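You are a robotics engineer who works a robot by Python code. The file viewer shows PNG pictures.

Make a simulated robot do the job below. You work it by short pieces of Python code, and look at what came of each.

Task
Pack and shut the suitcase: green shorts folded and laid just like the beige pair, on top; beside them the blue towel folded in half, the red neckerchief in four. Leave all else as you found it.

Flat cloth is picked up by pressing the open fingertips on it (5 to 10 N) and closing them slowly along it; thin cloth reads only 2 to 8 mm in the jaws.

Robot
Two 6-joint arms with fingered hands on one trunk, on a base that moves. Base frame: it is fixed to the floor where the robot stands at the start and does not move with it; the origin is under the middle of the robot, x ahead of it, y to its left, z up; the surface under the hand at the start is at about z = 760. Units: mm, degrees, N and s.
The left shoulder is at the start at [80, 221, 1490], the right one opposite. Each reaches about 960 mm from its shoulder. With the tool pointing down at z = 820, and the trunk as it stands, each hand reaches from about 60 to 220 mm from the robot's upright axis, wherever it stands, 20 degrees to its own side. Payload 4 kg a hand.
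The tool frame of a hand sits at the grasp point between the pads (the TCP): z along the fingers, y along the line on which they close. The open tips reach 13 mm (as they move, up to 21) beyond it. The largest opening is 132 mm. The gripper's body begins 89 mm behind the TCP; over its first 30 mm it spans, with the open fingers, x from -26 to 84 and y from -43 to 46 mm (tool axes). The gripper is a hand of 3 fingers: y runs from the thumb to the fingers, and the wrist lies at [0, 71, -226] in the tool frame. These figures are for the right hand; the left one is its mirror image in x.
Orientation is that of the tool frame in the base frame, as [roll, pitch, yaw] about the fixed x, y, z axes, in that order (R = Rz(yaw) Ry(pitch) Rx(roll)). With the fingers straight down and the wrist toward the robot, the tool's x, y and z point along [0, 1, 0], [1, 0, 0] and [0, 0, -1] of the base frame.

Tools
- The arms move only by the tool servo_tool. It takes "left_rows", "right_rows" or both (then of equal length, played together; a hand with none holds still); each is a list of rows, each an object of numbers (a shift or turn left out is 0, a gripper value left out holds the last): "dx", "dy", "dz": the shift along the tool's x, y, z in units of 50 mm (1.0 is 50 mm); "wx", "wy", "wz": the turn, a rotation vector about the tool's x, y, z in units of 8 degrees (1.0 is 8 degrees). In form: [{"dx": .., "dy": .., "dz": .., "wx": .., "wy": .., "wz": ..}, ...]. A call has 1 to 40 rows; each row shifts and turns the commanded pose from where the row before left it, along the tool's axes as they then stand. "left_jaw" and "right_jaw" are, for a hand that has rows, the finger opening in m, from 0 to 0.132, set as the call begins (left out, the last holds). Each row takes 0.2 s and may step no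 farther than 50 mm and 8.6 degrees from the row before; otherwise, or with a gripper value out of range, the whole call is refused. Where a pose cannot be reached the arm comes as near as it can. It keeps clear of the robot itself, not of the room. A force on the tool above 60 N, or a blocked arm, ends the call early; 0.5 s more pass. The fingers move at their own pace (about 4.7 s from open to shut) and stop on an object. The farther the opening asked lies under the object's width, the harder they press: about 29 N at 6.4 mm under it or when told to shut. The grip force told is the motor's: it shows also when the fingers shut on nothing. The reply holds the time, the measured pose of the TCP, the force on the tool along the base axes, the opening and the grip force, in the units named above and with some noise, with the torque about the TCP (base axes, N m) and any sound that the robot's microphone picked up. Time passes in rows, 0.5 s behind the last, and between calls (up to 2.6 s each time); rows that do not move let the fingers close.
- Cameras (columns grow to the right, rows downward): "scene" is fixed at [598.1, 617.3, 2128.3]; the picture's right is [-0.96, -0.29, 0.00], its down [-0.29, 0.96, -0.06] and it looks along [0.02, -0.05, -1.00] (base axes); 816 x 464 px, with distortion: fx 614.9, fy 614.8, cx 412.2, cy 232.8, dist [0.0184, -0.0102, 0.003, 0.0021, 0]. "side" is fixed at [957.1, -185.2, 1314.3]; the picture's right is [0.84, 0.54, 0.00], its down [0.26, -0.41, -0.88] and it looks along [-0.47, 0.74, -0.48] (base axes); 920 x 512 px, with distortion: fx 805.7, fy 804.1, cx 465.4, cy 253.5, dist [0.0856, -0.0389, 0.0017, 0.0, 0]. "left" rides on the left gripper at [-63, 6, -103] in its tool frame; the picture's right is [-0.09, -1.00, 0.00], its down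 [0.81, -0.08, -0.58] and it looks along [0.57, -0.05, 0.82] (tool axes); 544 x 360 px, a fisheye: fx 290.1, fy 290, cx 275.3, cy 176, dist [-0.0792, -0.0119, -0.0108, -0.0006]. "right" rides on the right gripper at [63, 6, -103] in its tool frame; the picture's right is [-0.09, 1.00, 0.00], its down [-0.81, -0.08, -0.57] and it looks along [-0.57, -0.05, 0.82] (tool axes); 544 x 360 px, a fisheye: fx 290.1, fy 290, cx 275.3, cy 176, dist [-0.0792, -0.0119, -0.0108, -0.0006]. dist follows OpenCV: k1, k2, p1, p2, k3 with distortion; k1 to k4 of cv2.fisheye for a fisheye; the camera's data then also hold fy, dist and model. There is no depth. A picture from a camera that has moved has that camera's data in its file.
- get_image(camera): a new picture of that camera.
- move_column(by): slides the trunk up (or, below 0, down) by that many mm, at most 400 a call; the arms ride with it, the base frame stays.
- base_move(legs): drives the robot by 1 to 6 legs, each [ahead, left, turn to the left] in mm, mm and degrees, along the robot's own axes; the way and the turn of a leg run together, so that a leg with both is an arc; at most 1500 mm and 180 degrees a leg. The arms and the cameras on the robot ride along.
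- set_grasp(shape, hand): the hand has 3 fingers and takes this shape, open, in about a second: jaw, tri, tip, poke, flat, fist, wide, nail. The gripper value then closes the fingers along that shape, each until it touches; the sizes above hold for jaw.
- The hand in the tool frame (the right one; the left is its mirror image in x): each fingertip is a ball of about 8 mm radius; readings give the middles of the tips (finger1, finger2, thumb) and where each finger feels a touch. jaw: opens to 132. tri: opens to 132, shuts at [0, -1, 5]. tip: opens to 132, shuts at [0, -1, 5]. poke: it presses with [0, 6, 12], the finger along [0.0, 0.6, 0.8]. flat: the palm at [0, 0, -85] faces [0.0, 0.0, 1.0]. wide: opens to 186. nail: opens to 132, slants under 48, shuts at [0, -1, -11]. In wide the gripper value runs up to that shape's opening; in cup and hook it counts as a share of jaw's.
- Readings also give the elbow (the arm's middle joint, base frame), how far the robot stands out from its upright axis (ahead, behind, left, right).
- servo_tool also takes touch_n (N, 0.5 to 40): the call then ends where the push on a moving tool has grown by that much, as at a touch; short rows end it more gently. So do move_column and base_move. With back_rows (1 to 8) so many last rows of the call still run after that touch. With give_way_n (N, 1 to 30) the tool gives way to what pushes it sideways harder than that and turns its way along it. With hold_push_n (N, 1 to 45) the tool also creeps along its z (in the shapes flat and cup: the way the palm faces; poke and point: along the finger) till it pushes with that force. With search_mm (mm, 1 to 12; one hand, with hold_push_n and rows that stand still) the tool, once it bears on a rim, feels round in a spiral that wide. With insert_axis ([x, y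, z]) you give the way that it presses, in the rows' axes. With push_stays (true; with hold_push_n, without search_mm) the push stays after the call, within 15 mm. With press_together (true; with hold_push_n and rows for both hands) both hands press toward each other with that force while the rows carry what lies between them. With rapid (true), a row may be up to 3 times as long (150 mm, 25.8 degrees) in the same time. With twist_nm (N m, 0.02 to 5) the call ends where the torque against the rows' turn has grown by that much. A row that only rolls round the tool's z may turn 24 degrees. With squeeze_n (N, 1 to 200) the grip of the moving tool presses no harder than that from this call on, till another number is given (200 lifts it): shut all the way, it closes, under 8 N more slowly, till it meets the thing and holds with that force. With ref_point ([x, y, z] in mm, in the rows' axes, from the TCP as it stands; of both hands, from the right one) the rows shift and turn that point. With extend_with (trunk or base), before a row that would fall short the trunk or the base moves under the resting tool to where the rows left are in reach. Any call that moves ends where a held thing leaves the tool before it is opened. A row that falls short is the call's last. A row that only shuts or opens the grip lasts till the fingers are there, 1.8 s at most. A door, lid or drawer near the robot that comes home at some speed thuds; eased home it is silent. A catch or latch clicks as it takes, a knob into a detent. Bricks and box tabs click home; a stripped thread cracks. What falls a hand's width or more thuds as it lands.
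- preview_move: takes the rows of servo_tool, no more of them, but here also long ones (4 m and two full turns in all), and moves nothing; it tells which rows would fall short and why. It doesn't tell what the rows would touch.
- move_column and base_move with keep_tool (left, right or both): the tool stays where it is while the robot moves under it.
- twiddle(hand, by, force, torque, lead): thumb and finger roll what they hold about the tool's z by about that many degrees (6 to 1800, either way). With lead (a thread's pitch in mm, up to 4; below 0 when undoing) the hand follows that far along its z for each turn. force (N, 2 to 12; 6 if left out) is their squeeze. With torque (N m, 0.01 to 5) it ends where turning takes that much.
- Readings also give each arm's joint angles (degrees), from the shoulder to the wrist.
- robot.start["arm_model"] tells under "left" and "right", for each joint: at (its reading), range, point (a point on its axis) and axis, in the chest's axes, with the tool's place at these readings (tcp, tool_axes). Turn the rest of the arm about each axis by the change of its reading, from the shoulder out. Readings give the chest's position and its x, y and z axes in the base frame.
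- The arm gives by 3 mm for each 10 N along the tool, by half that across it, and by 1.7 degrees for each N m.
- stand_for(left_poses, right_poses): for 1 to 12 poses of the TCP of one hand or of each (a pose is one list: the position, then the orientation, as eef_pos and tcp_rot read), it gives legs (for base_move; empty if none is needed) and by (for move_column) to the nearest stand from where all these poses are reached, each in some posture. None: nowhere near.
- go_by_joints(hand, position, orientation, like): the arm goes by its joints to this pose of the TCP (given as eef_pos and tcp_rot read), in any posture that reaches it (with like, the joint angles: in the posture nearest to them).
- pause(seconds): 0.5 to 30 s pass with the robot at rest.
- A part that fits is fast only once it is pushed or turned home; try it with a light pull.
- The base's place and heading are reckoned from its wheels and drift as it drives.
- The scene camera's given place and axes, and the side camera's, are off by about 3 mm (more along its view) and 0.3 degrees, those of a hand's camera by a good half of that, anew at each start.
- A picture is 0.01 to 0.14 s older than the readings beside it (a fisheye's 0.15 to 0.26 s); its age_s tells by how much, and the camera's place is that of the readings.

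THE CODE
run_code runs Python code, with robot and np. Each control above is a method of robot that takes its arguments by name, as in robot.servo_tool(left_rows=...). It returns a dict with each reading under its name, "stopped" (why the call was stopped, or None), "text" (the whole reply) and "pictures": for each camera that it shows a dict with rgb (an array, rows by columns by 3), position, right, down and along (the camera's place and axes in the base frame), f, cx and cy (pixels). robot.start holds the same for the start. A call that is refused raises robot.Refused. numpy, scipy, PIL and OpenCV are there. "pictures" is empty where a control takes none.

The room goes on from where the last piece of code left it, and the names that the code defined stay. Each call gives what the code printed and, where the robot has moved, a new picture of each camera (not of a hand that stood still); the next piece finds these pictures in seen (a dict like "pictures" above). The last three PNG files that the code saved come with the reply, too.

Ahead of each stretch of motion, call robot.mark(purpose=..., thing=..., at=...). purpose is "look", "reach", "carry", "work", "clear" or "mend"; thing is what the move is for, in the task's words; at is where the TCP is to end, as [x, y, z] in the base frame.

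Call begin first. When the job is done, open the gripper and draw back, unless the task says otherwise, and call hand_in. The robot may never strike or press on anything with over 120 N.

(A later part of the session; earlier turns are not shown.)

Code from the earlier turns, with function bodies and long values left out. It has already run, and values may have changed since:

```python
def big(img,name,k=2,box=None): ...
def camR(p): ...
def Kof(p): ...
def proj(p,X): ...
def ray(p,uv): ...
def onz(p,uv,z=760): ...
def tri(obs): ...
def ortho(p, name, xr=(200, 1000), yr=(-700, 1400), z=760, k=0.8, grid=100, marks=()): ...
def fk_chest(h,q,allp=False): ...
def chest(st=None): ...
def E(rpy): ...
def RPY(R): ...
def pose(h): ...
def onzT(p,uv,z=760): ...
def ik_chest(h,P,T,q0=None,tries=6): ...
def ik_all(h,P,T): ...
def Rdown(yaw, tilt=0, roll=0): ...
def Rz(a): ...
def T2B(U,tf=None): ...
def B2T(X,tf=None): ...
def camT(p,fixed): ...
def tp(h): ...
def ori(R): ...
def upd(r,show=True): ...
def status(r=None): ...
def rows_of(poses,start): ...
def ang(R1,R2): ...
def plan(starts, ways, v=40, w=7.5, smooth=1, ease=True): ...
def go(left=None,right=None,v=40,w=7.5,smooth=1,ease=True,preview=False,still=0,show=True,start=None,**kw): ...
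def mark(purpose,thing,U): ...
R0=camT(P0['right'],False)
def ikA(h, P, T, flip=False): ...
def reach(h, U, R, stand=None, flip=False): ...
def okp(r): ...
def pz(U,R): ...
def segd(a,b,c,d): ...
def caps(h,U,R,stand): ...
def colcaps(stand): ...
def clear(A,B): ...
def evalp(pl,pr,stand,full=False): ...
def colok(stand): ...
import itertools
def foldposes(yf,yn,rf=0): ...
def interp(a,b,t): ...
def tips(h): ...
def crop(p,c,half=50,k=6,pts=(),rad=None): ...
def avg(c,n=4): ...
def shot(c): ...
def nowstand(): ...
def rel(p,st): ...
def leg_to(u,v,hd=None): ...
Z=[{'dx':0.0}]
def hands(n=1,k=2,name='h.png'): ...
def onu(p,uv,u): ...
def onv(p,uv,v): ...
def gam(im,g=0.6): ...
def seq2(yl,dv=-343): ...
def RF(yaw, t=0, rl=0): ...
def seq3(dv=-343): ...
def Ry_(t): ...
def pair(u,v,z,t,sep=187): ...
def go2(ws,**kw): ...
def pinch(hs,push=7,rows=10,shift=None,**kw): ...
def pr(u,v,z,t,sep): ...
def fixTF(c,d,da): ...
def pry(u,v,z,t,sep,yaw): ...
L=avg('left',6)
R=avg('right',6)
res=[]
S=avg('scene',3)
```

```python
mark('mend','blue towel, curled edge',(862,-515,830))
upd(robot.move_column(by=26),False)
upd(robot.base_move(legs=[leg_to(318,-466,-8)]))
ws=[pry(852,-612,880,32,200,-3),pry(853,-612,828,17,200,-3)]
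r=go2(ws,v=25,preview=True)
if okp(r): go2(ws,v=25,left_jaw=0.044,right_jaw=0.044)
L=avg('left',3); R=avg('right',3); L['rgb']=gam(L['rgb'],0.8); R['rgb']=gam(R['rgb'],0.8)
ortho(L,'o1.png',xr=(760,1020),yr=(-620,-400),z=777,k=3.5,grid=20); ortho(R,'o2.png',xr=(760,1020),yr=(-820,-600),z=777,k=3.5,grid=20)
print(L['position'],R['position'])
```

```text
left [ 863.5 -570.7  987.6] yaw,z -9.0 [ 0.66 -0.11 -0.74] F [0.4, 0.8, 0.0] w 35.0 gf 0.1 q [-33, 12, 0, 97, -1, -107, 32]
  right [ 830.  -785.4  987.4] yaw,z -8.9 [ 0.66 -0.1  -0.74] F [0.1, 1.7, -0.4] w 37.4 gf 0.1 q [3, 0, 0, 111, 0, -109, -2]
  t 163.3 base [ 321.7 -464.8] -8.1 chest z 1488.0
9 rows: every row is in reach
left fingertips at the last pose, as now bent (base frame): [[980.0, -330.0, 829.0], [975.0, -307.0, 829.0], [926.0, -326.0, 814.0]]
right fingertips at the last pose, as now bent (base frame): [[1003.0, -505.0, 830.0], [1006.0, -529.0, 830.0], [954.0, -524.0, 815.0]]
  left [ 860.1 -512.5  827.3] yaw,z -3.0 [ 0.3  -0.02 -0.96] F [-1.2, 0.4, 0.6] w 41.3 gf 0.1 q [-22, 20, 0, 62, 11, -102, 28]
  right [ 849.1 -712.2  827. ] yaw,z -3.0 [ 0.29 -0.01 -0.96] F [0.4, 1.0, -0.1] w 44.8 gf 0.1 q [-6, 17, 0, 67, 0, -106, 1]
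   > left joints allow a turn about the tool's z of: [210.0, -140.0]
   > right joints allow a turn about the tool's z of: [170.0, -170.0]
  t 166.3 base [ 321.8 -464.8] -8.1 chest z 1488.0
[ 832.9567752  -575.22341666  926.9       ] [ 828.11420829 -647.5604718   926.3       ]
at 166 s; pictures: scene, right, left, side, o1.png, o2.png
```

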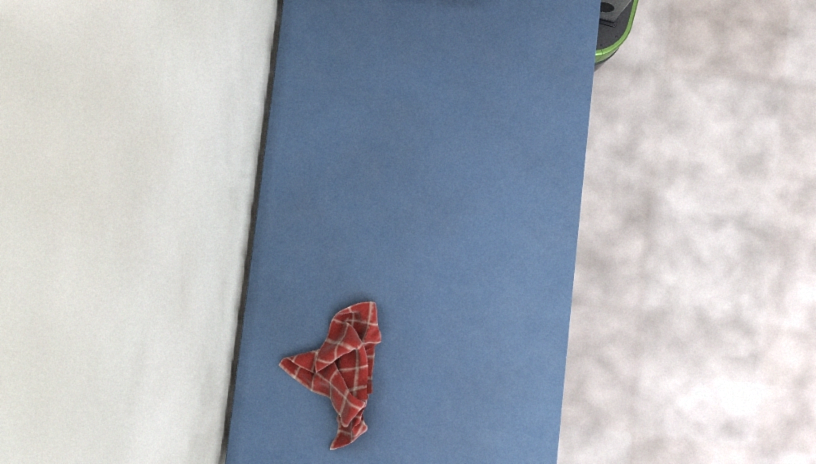

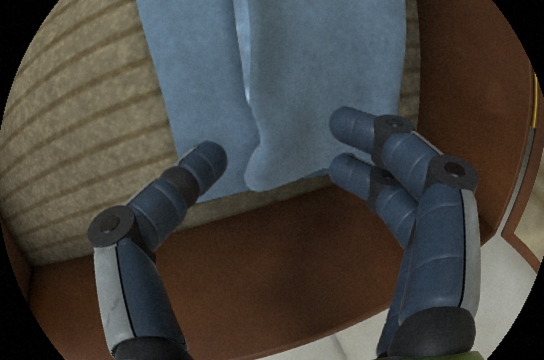

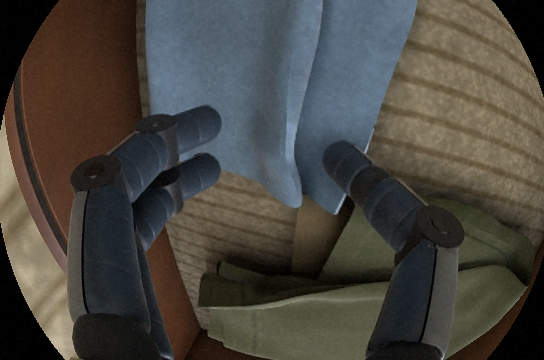

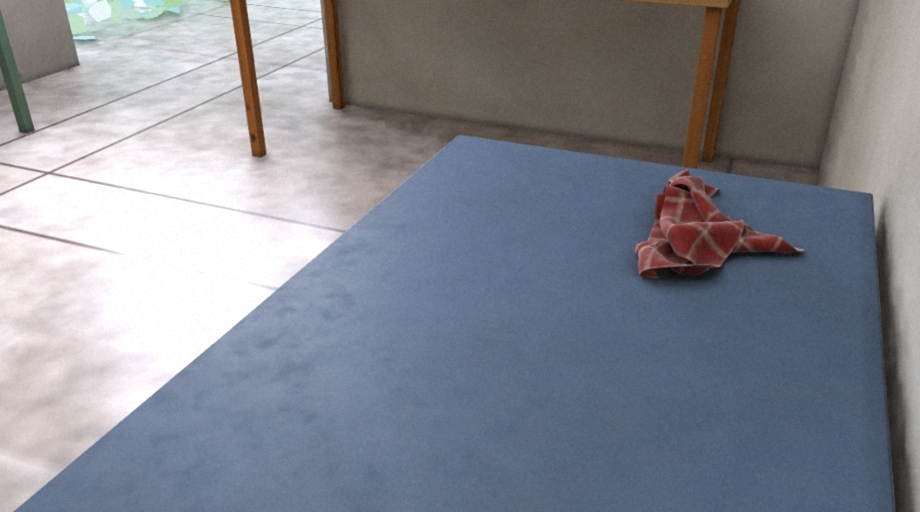

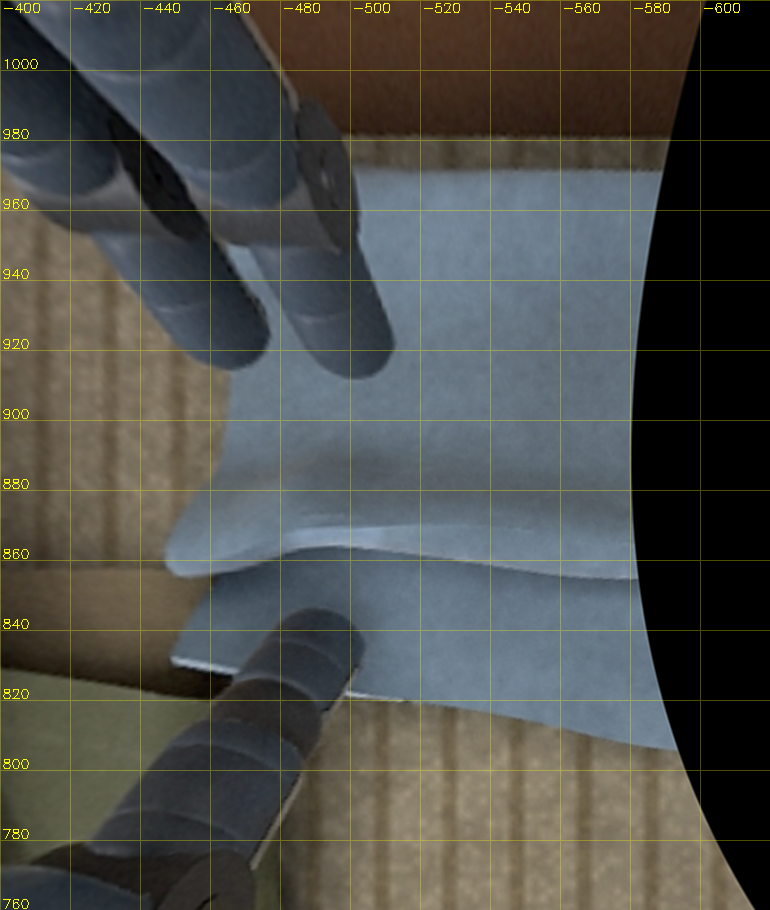

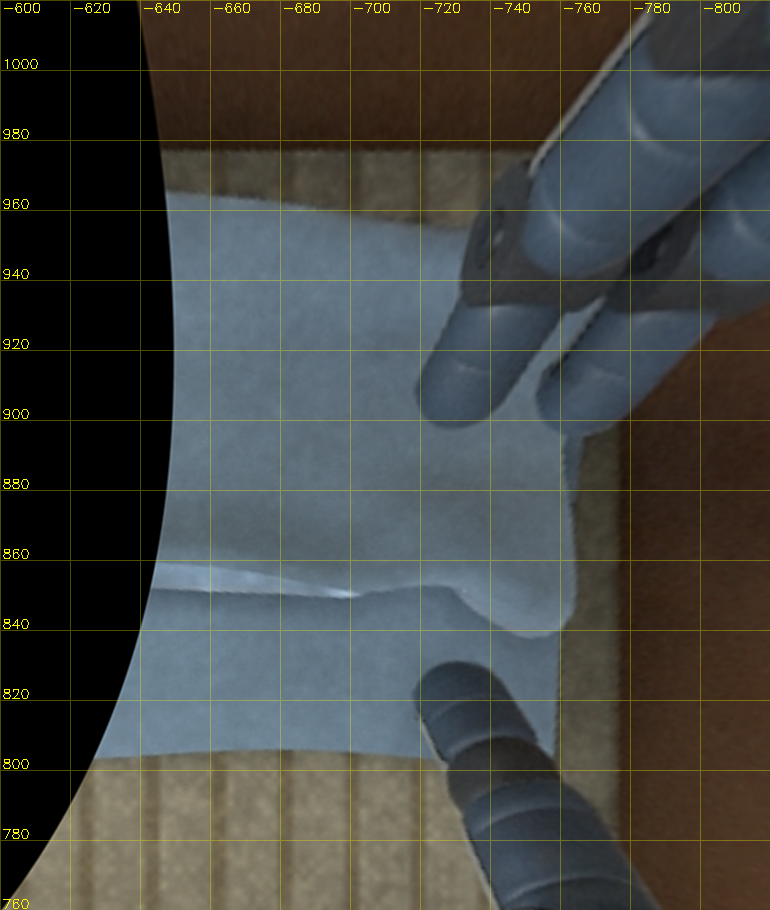

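```python
def p2(uL,uR,z,t,vL=-512,vR=-712,yaw=-3): return ((uL,vL,z),Rz(yaw)@RF(0,t)),((uR,vR,z),Rz(yaw)@RF(0,t))
mark('mend','blue towel, pinch the curled edge',(862,-512,796))
go2([p2(862,853,797,12)],v=12,show=False)
go2([p2(862,853,795,12)],v=12,still=7,left_jaw=0.0,right_jaw=0.0)
hands(2)
```

```text
left [ 862.1 -511.7  795.5] yaw,z -3.0 [ 0.2  -0.01 -0.98] F [-1.4, 1.0, 0.4] w 0.0 gf 29.2 q [-21, 27, 0, 45, 12, -98, 25]
  right [ 853.  -711.7  794.6] yaw,z -3.4 [ 0.21 -0.01 -0.98] F [0.3, 0.5, 0.5] w 0.0 gf 25.2 q [-6, 24, 0, 50, 1, -102, 2]
   > left joints allow a turn about the tool's z of: [200.0, -140.0]
   > right joints allow a turn about the tool's z of: [170.0, -170.0]
  t 170.1 base [ 321.8 -464.8] -8.1 chest z 1488.0
at 170 s; pictures: scene, right, left, side, h.png
```

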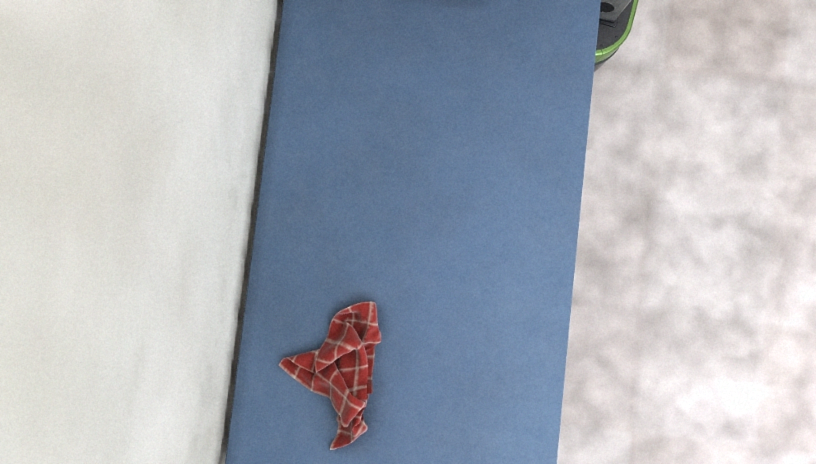

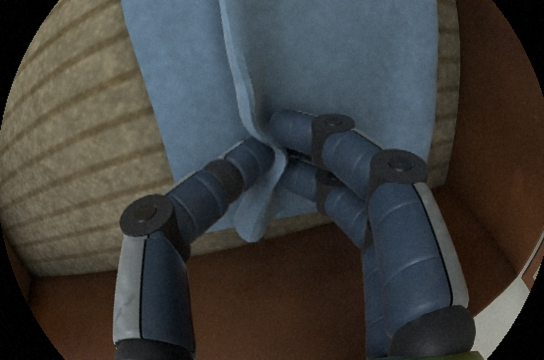

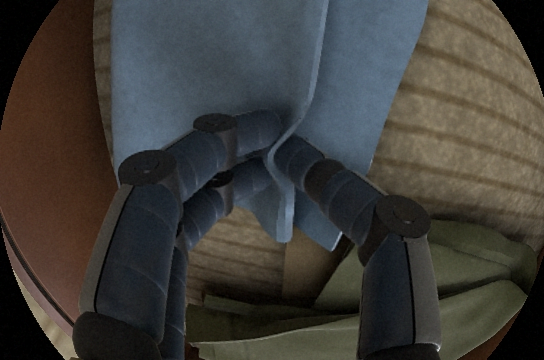

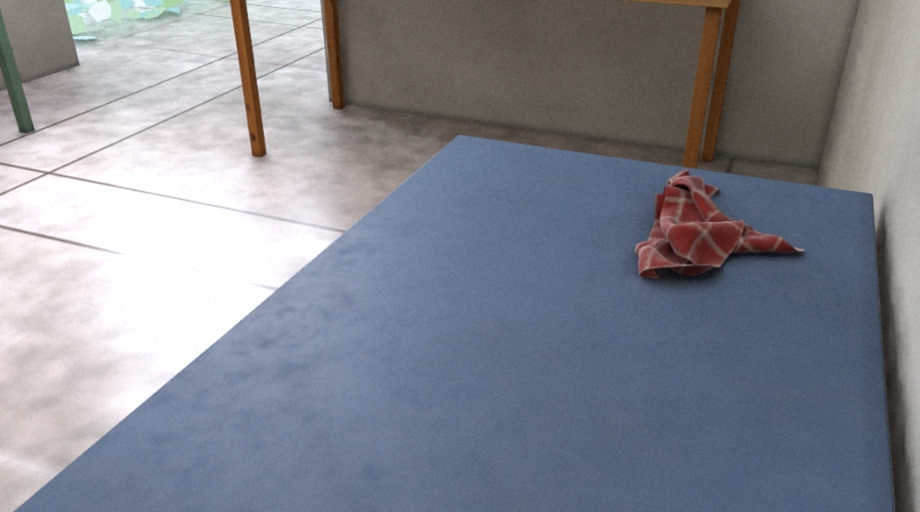

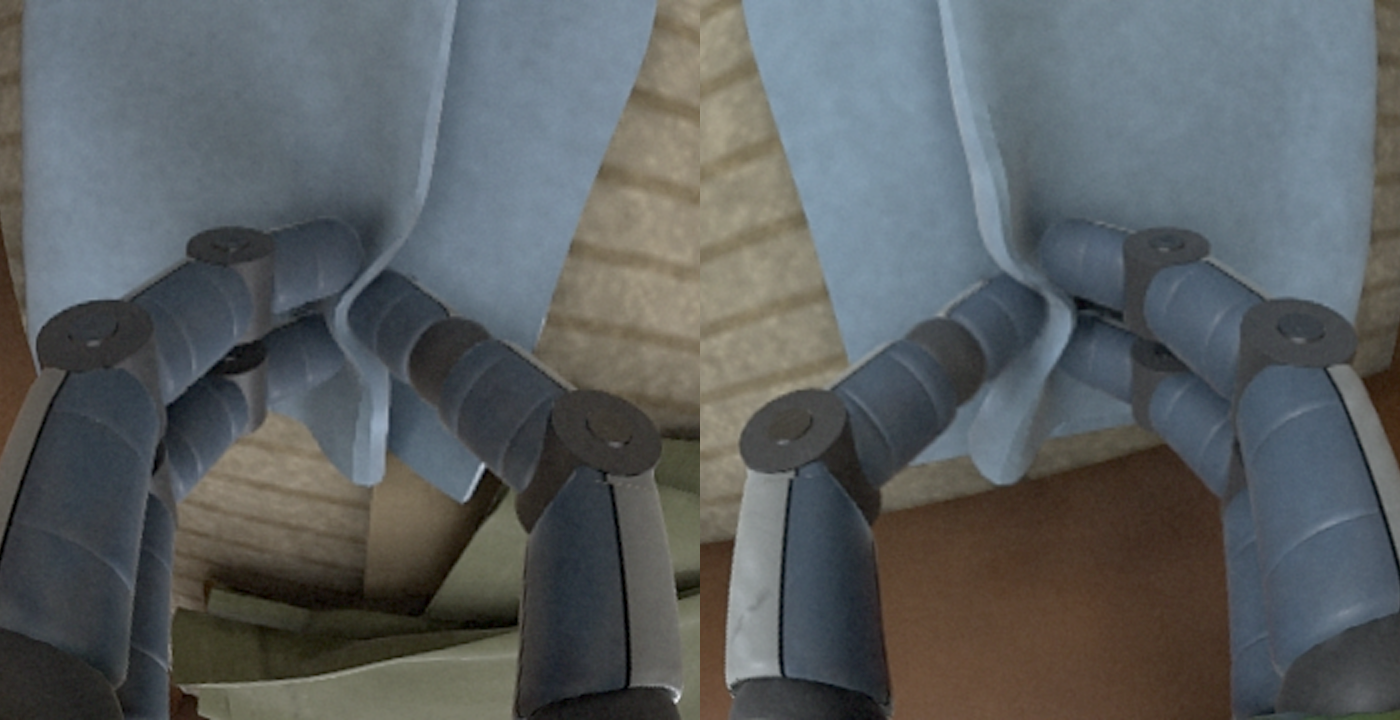

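```python
go2([p2(852,841,812,12),p2(824,809,810,12)],v=10)
L=avg('left',3); R=avg('right',3); L['rgb']=gam(L['rgb'],0.8); R['rgb']=gam(R['rgb'],0.8)
ortho(L,'o1.png',xr=(760,1020),yr=(-620,-400),z=777,k=3.5,grid=20); ortho(R,'o2.png',xr=(760,1020),yr=(-820,-600),z=777,k=3.5,grid=20); hands(3)
print(L['position'],R['position'])
```

```text
left [ 824.4 -512.5  809.4] yaw,z -2.9 [ 0.21 -0.02 -0.98] F [-0.6, 0.3, 0.3] w 0.0 gf 29.2 q [-23, 19, 0, 60, 14, -104, 29]
  right [ 809.  -712.2  809.8] yaw,z -2.7 [ 0.21 -0.02 -0.98] F [0.2, 1.4, -0.5] w 0.0 gf 29.0 q [-6, 14, 0, 67, 0, -110, 1]
   > left joints allow a turn about the tool's z of: [210.0, -140.0]
   > right joints allow a turn about the tool's z of: [170.0, -170.0]
  t 172.5 base [ 321.8 -464.8] -8.1 chest z 1488.0
[ 806.55944148 -575.19561826  911.4       ] [ 796.55763746 -646.81694131  910.3       ]
at 174 s; pictures: scene, right, left, side, o1.png, o2.png, h.png
```

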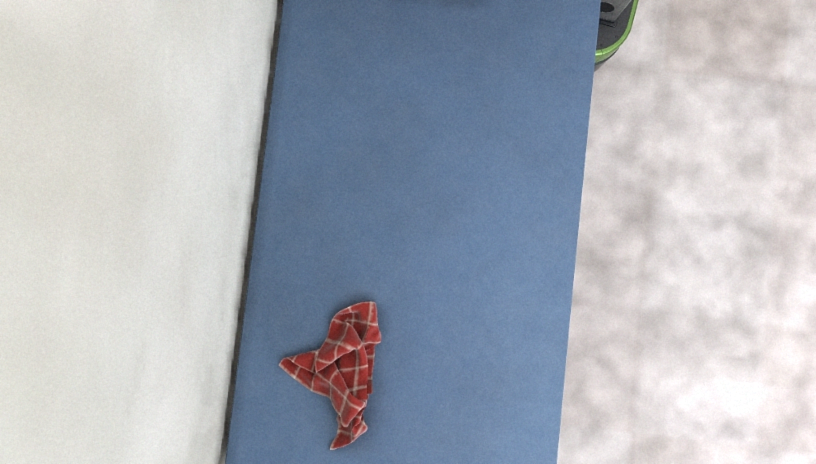

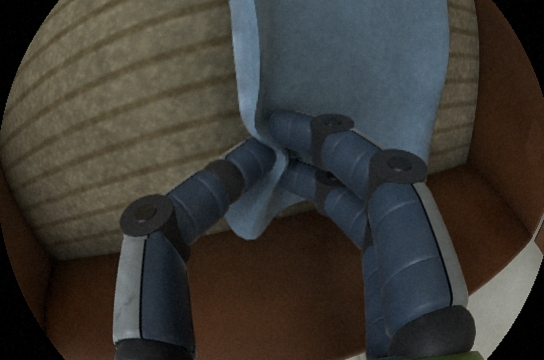

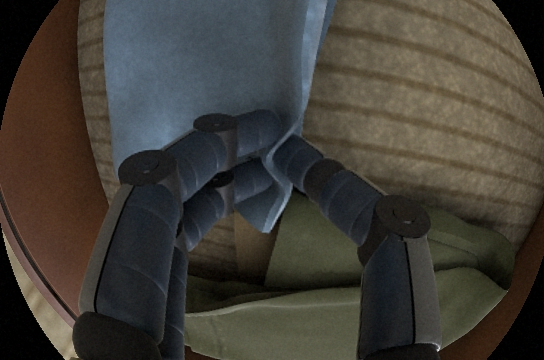

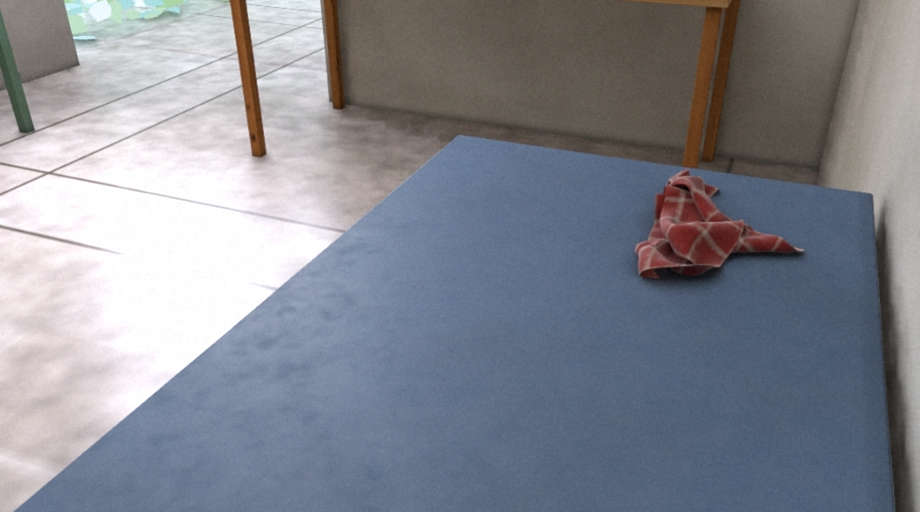

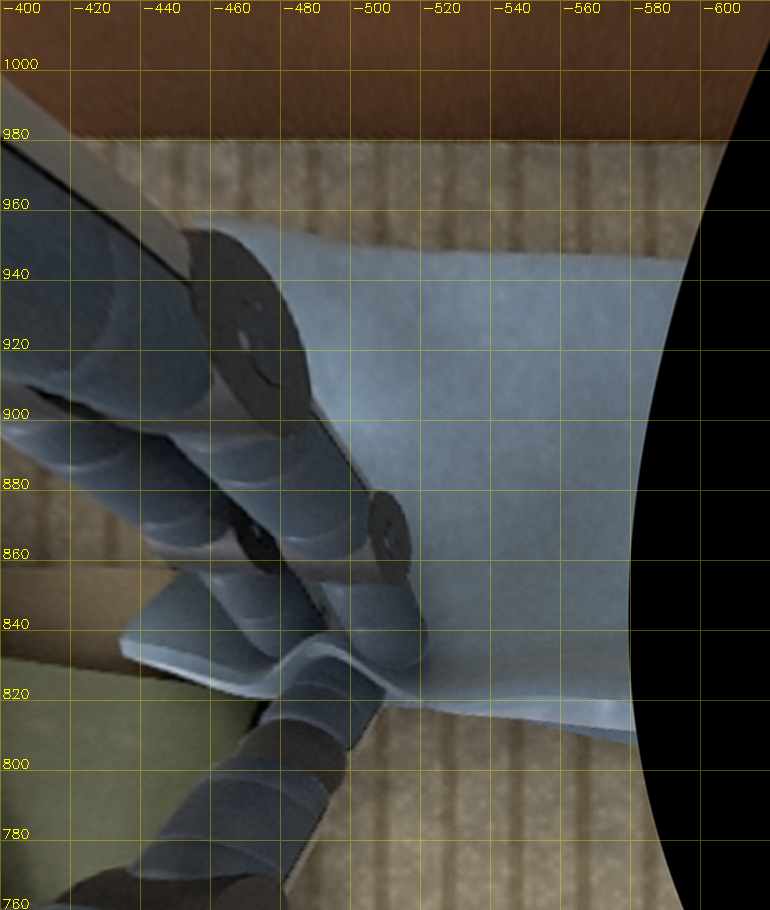

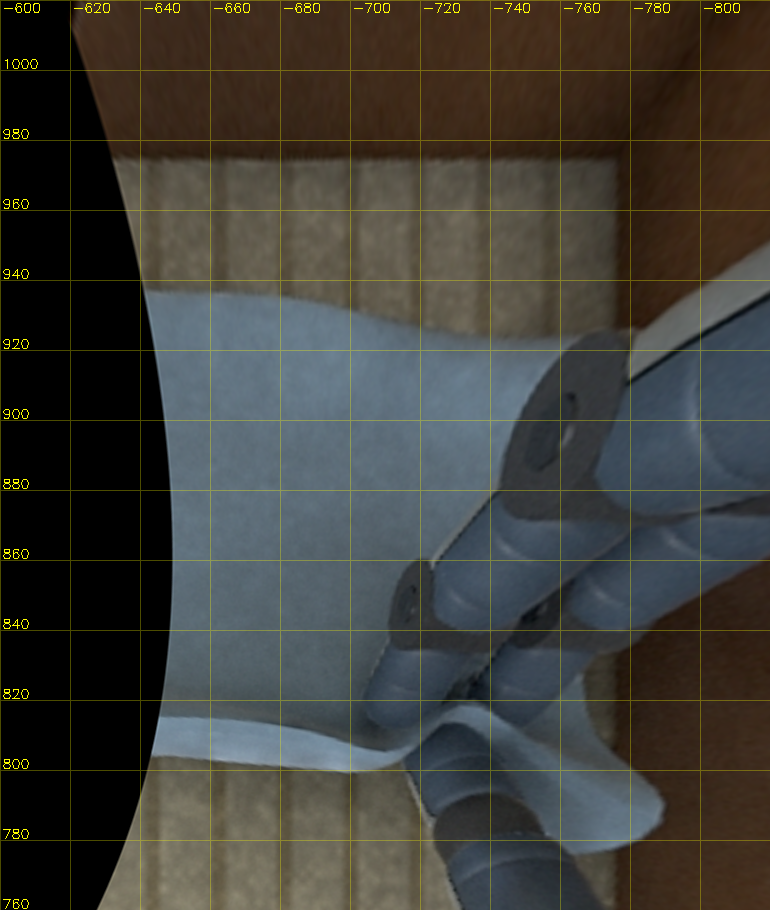

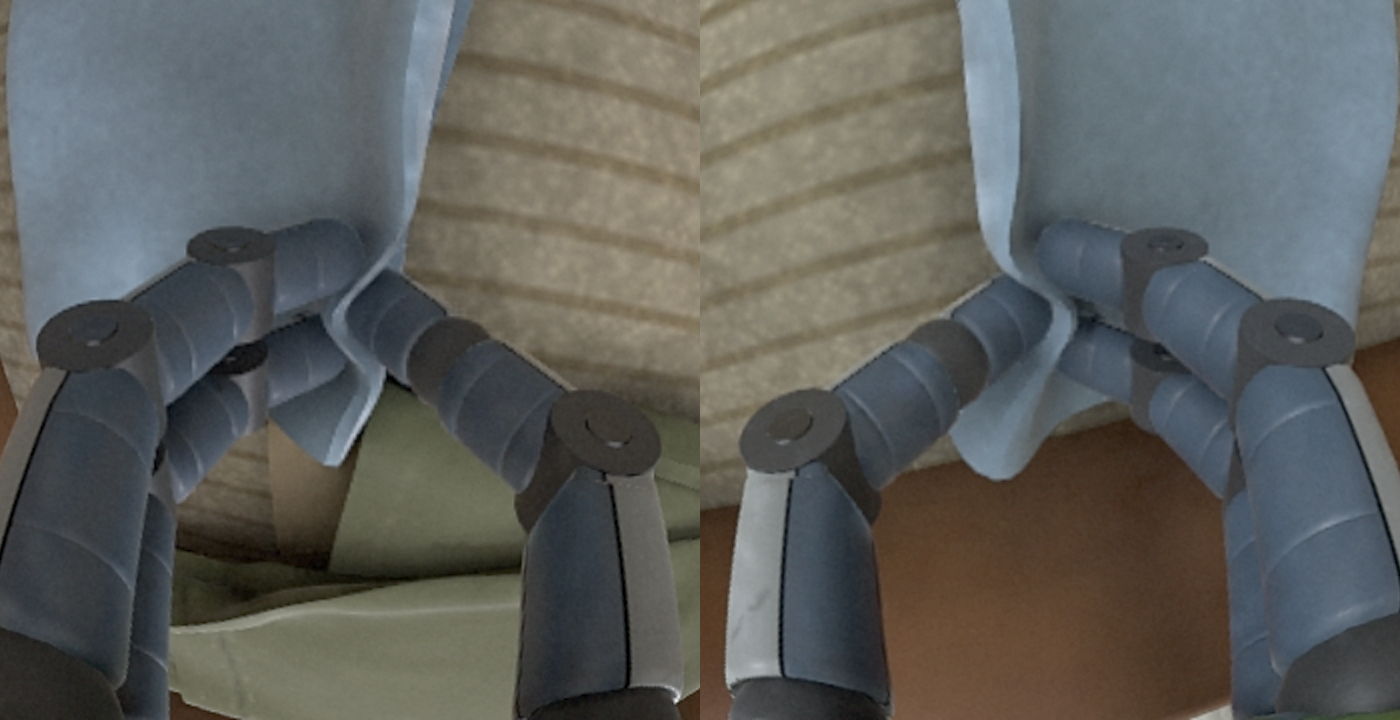

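```python
go2([p2(824,809,799,12),p2(838,823,795,12),p2(858,843,793,12)],v=7,smooth=0.4)
L=avg('left',3); R=avg('right',3); L['rgb']=gam(L['rgb'],0.8); R['rgb']=gam(R['rgb'],0.8)
ortho(L,'o1.png',xr=(760,1020),yr=(-620,-400),z=777,k=3.5,grid=20); ortho(R,'o2.png',xr=(760,1020),yr=(-820,-600),z=777,k=3.5,grid=20); hands(3)
```

```text
left [ 857.  -512.1  794.2] yaw,z -2.9 [ 0.21 -0.01 -0.98] F [-2.9, -1.4, 1.8] w 0.0 gf 29.4 q [-21, 26, 0, 47, 12, -98, 26]
  right [ 841.9 -712.1  793.9] yaw,z -2.9 [ 0.2  -0.01 -0.98] F [-1.9, 2.2, 2.4] w 0.0 gf 29.0 q [-6, 22, 0, 53, 0, -103, 1]
   > left joints allow a turn about the tool's z of: [210.0, -140.0]
   > right joints allow a turn about the tool's z of: [170.0, -170.0]
  t 179.2 base [ 321.7 -464.9] -8.1 chest z 1488.0
at 179 s; pictures: scene, right, left, side, o1.png, o2.png, h.png
```

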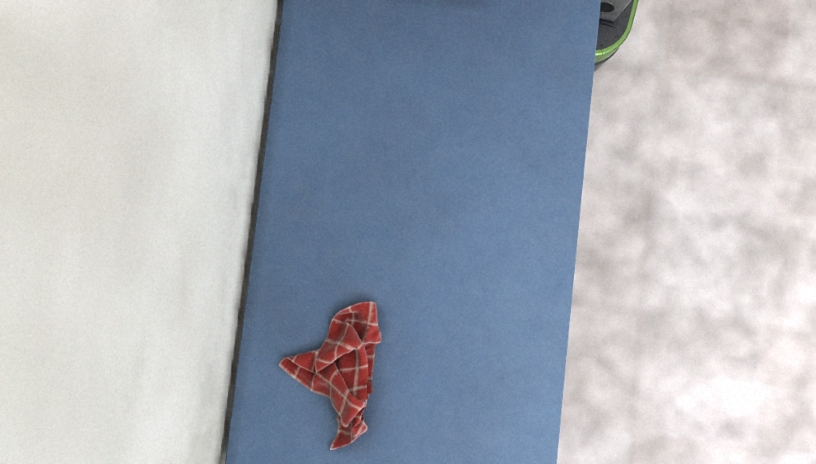

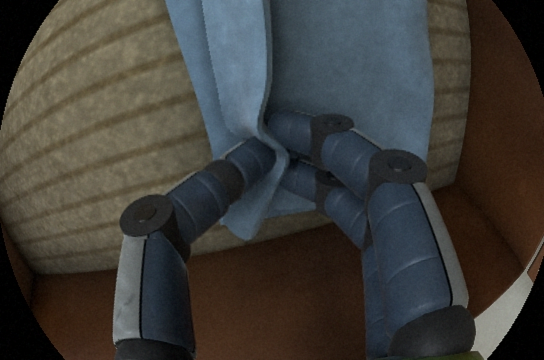

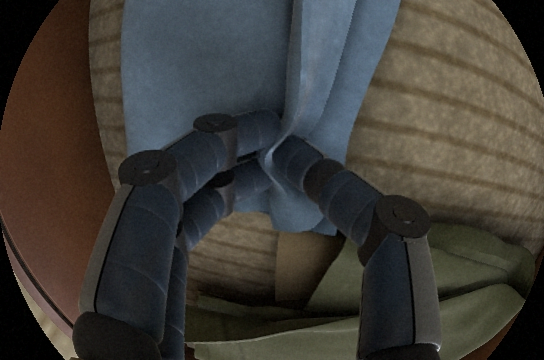

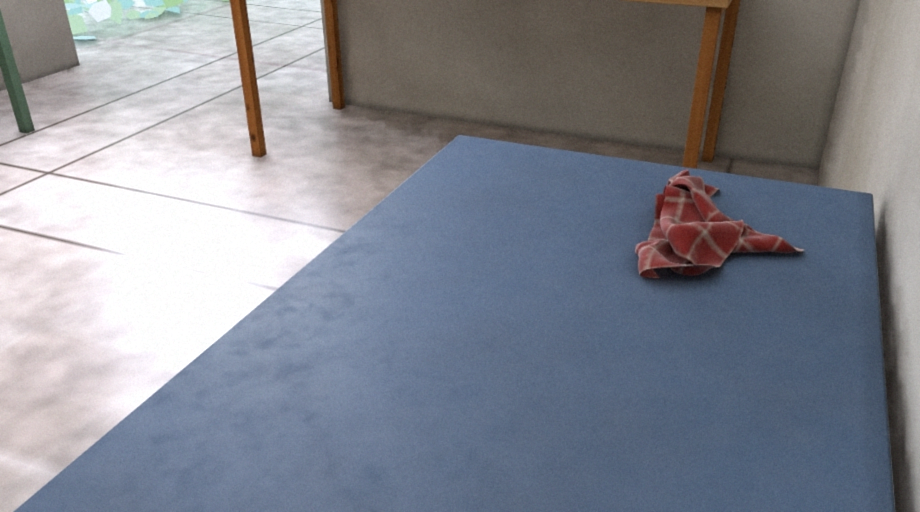

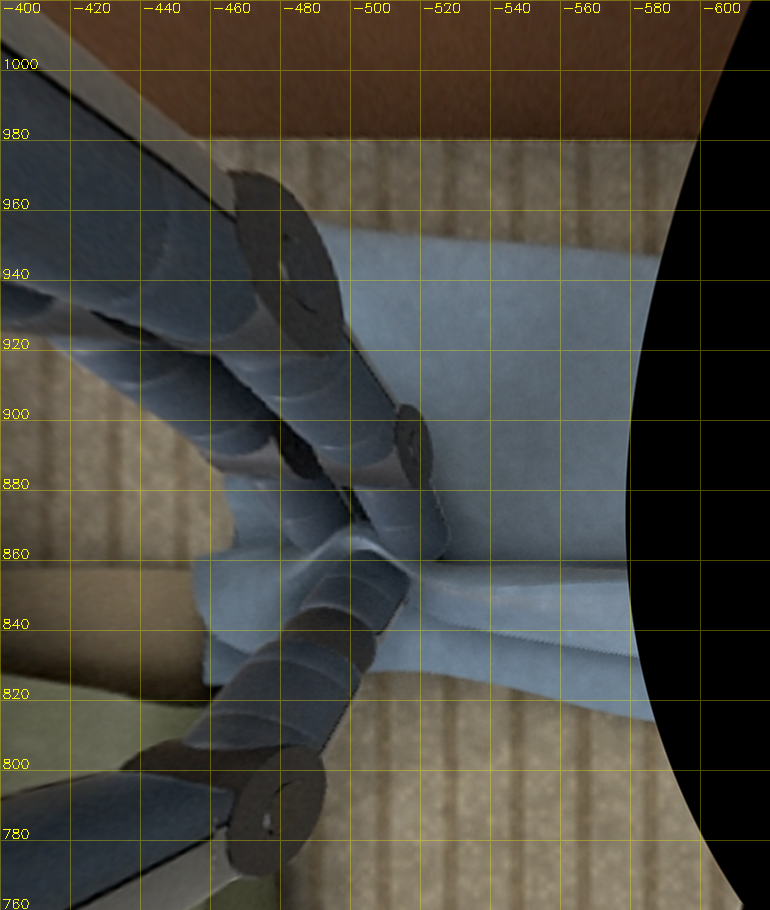

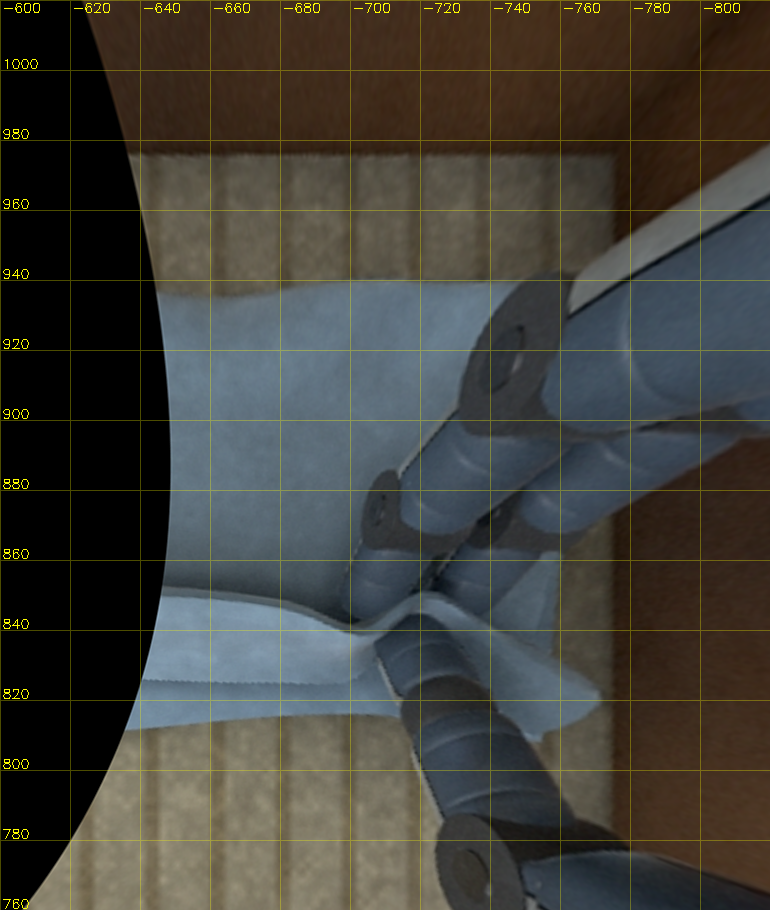

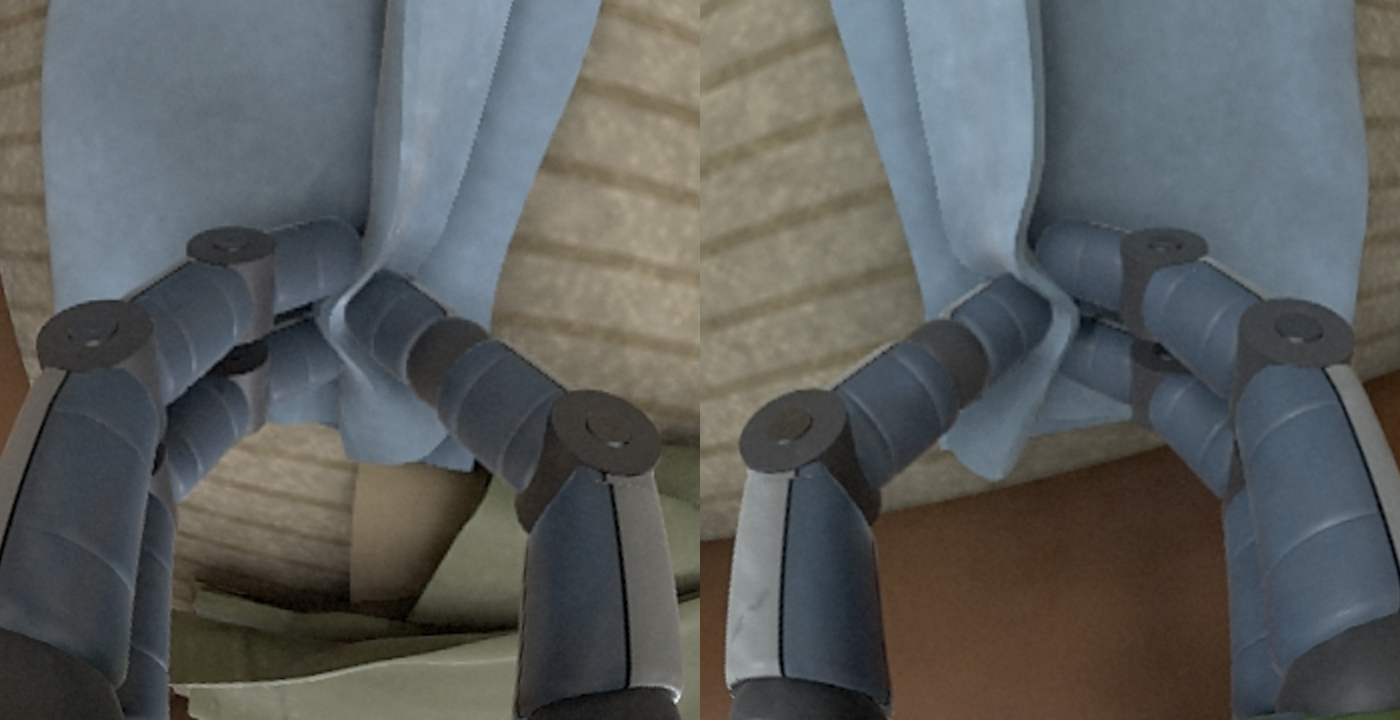

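```python
n=nowstand()
for cz in(1465,1450,1435,1420):
    st=(n[0],n[1],n[2],cz)
    print(cz,[(reach('left',(u,-512,793),Rz(-3)@RF(0,t,rl),st),reach('right',(u-15,-712,793),Rz(-3)@RF(0,t),st)) for u,t,rl in[(857,12,0),(857,1,-6),(866,1,-6)]])
```

```text
1465 [((13.0, [-21, 25, 0, 51, 12, -102, 26]), (7.8, [-6, 21, 0, 58, 0, -107, 1])), ((11.0, [-17, 35, 0, 33, 19, -103, 18]), (5.9, [-6, 33, 0, 37, 1, -109, 1])), ((4.3, [-17, 39, 0, 26, 18, -100, 17]), (8.4, [-6, 36, 0, 31, 1, -107, 1]))]
1450 [((9.8, [-21, 24, 0, 56, 12, -105, 27]), (4.8, [-6, 20, 0, 62, 0, -110, 1])), ((7.6, [-17, 33, 0, 40, 19, -107, 20]), (1.7, [-6, 31, 0, 43, 1, -113, 1])), ((9.4, [-17, 35, 0, 35, 19, -106, 19]), (3.6, [-6, 33, 0, 39, 1, -111, 1]))]
1435 [((6.8, [-21, 23, 0, 60, 13, -108, 28]), (1.9, [-6, 20, 0, 65, 0, -113, 1])), ((3.9, [-17, 31, 0, 46, 20, -111, 21]), (-2.0, [-6, 29, 0, 48, 1, -117, 1])), ((5.3, [-17, 33, 0, 42, 19, -110, 20]), (-0.4, [-6, 32, 0, 44, 1, -115, 1]))]
1420 [((4.0, [-21, 23, 0, 63, 13, -111, 28]), (-0.8, [-6, 19, 0, 68, 1, -116, 1])), ((0.7, [-17, 30, 0, 50, 20, -114, 23]), (-5.3, [-6, 28, 0, 53, 1, -120, 1])), ((1.8, [-17, 32, 0, 47, 20, -113, 22]), (-3.9, [-6, 30, 0, 49, 1, -119, 1]))]
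at 179 s; pictures: none, as the robot has not moved
```

```python
mark('mend','blue towel, spread the ridge flat',(865,-512,793))
upd(robot.move_column(by=-28,keep_tool='both'))
go(left=[((857,-512,794),Rz(-3)@RF(0,0.5,-3))],right=[((842,-712,794),Rz(-3)@RF(0,0))],w=5,show=False)
rows=[{'dy':7/50/8}]*8+Z*2
upd(robot.servo_tool(left_rows=rows,right_rows=rows,left_jaw=0.046,right_jaw=0.044,hold_push_n=3))
L=avg('left',3); R=avg('right',3); L['rgb']=gam(L['rgb'],0.8); R['rgb']=gam(R['rgb'],0.8)
ortho(L,'o1.png',xr=(760,1020),yr=(-620,-400),z=777,k=3.5,grid=20); ortho(R,'o2.png',xr=(760,1020),yr=(-820,-600),z=777,k=3.5,grid=20); hands(3)
```

```text
left [ 857.7 -511.9  794.6] yaw,z -2.9 [ 0.21 -0.02 -0.98] F [-2.0, -1.5, 1.7] w 0.0 gf 29.3 q [-21, 24, 0, 56, 12, -104, 27]
  right [ 842.9 -712.2  794. ] yaw,z -2.8 [ 0.21 -0.01 -0.98] F [-1.5, 2.0, 2.6] w 0.0 gf 28.7 q [-6, 20, 0, 61, 0, -109, 1]
  t 180.5 base [ 321.8 -464.8] -8.1 chest z 1459.5
  left [ 864.  -512.8  788. ] yaw,z -2.9 [ 0.01 -0.04 -1.  ] F [-4.6, 0.6, 2.5] w 46.5 gf 0.1 q [-18, 39, 0, 27, 17, -102, 20]
  right [ 848.9 -712.9  788.8] yaw,z -3.3 [-0. -0. -1.] F [-2.6, 0.1, 2.8] w 44.4 gf 0.1 q [-6, 35, 0, 34, 1, -109, 1]
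   > left joints allow a turn about the tool's z of: [200.0, -150.0]
   > right joints allow a turn about the tool's z of: [170.0, -170.0]
  t 185.0 base [ 321.7 -464.9] -8.1 chest z 1459.6
at 185 s; pictures: scene, right, left, side, o1.png, o2.png, h.png
```

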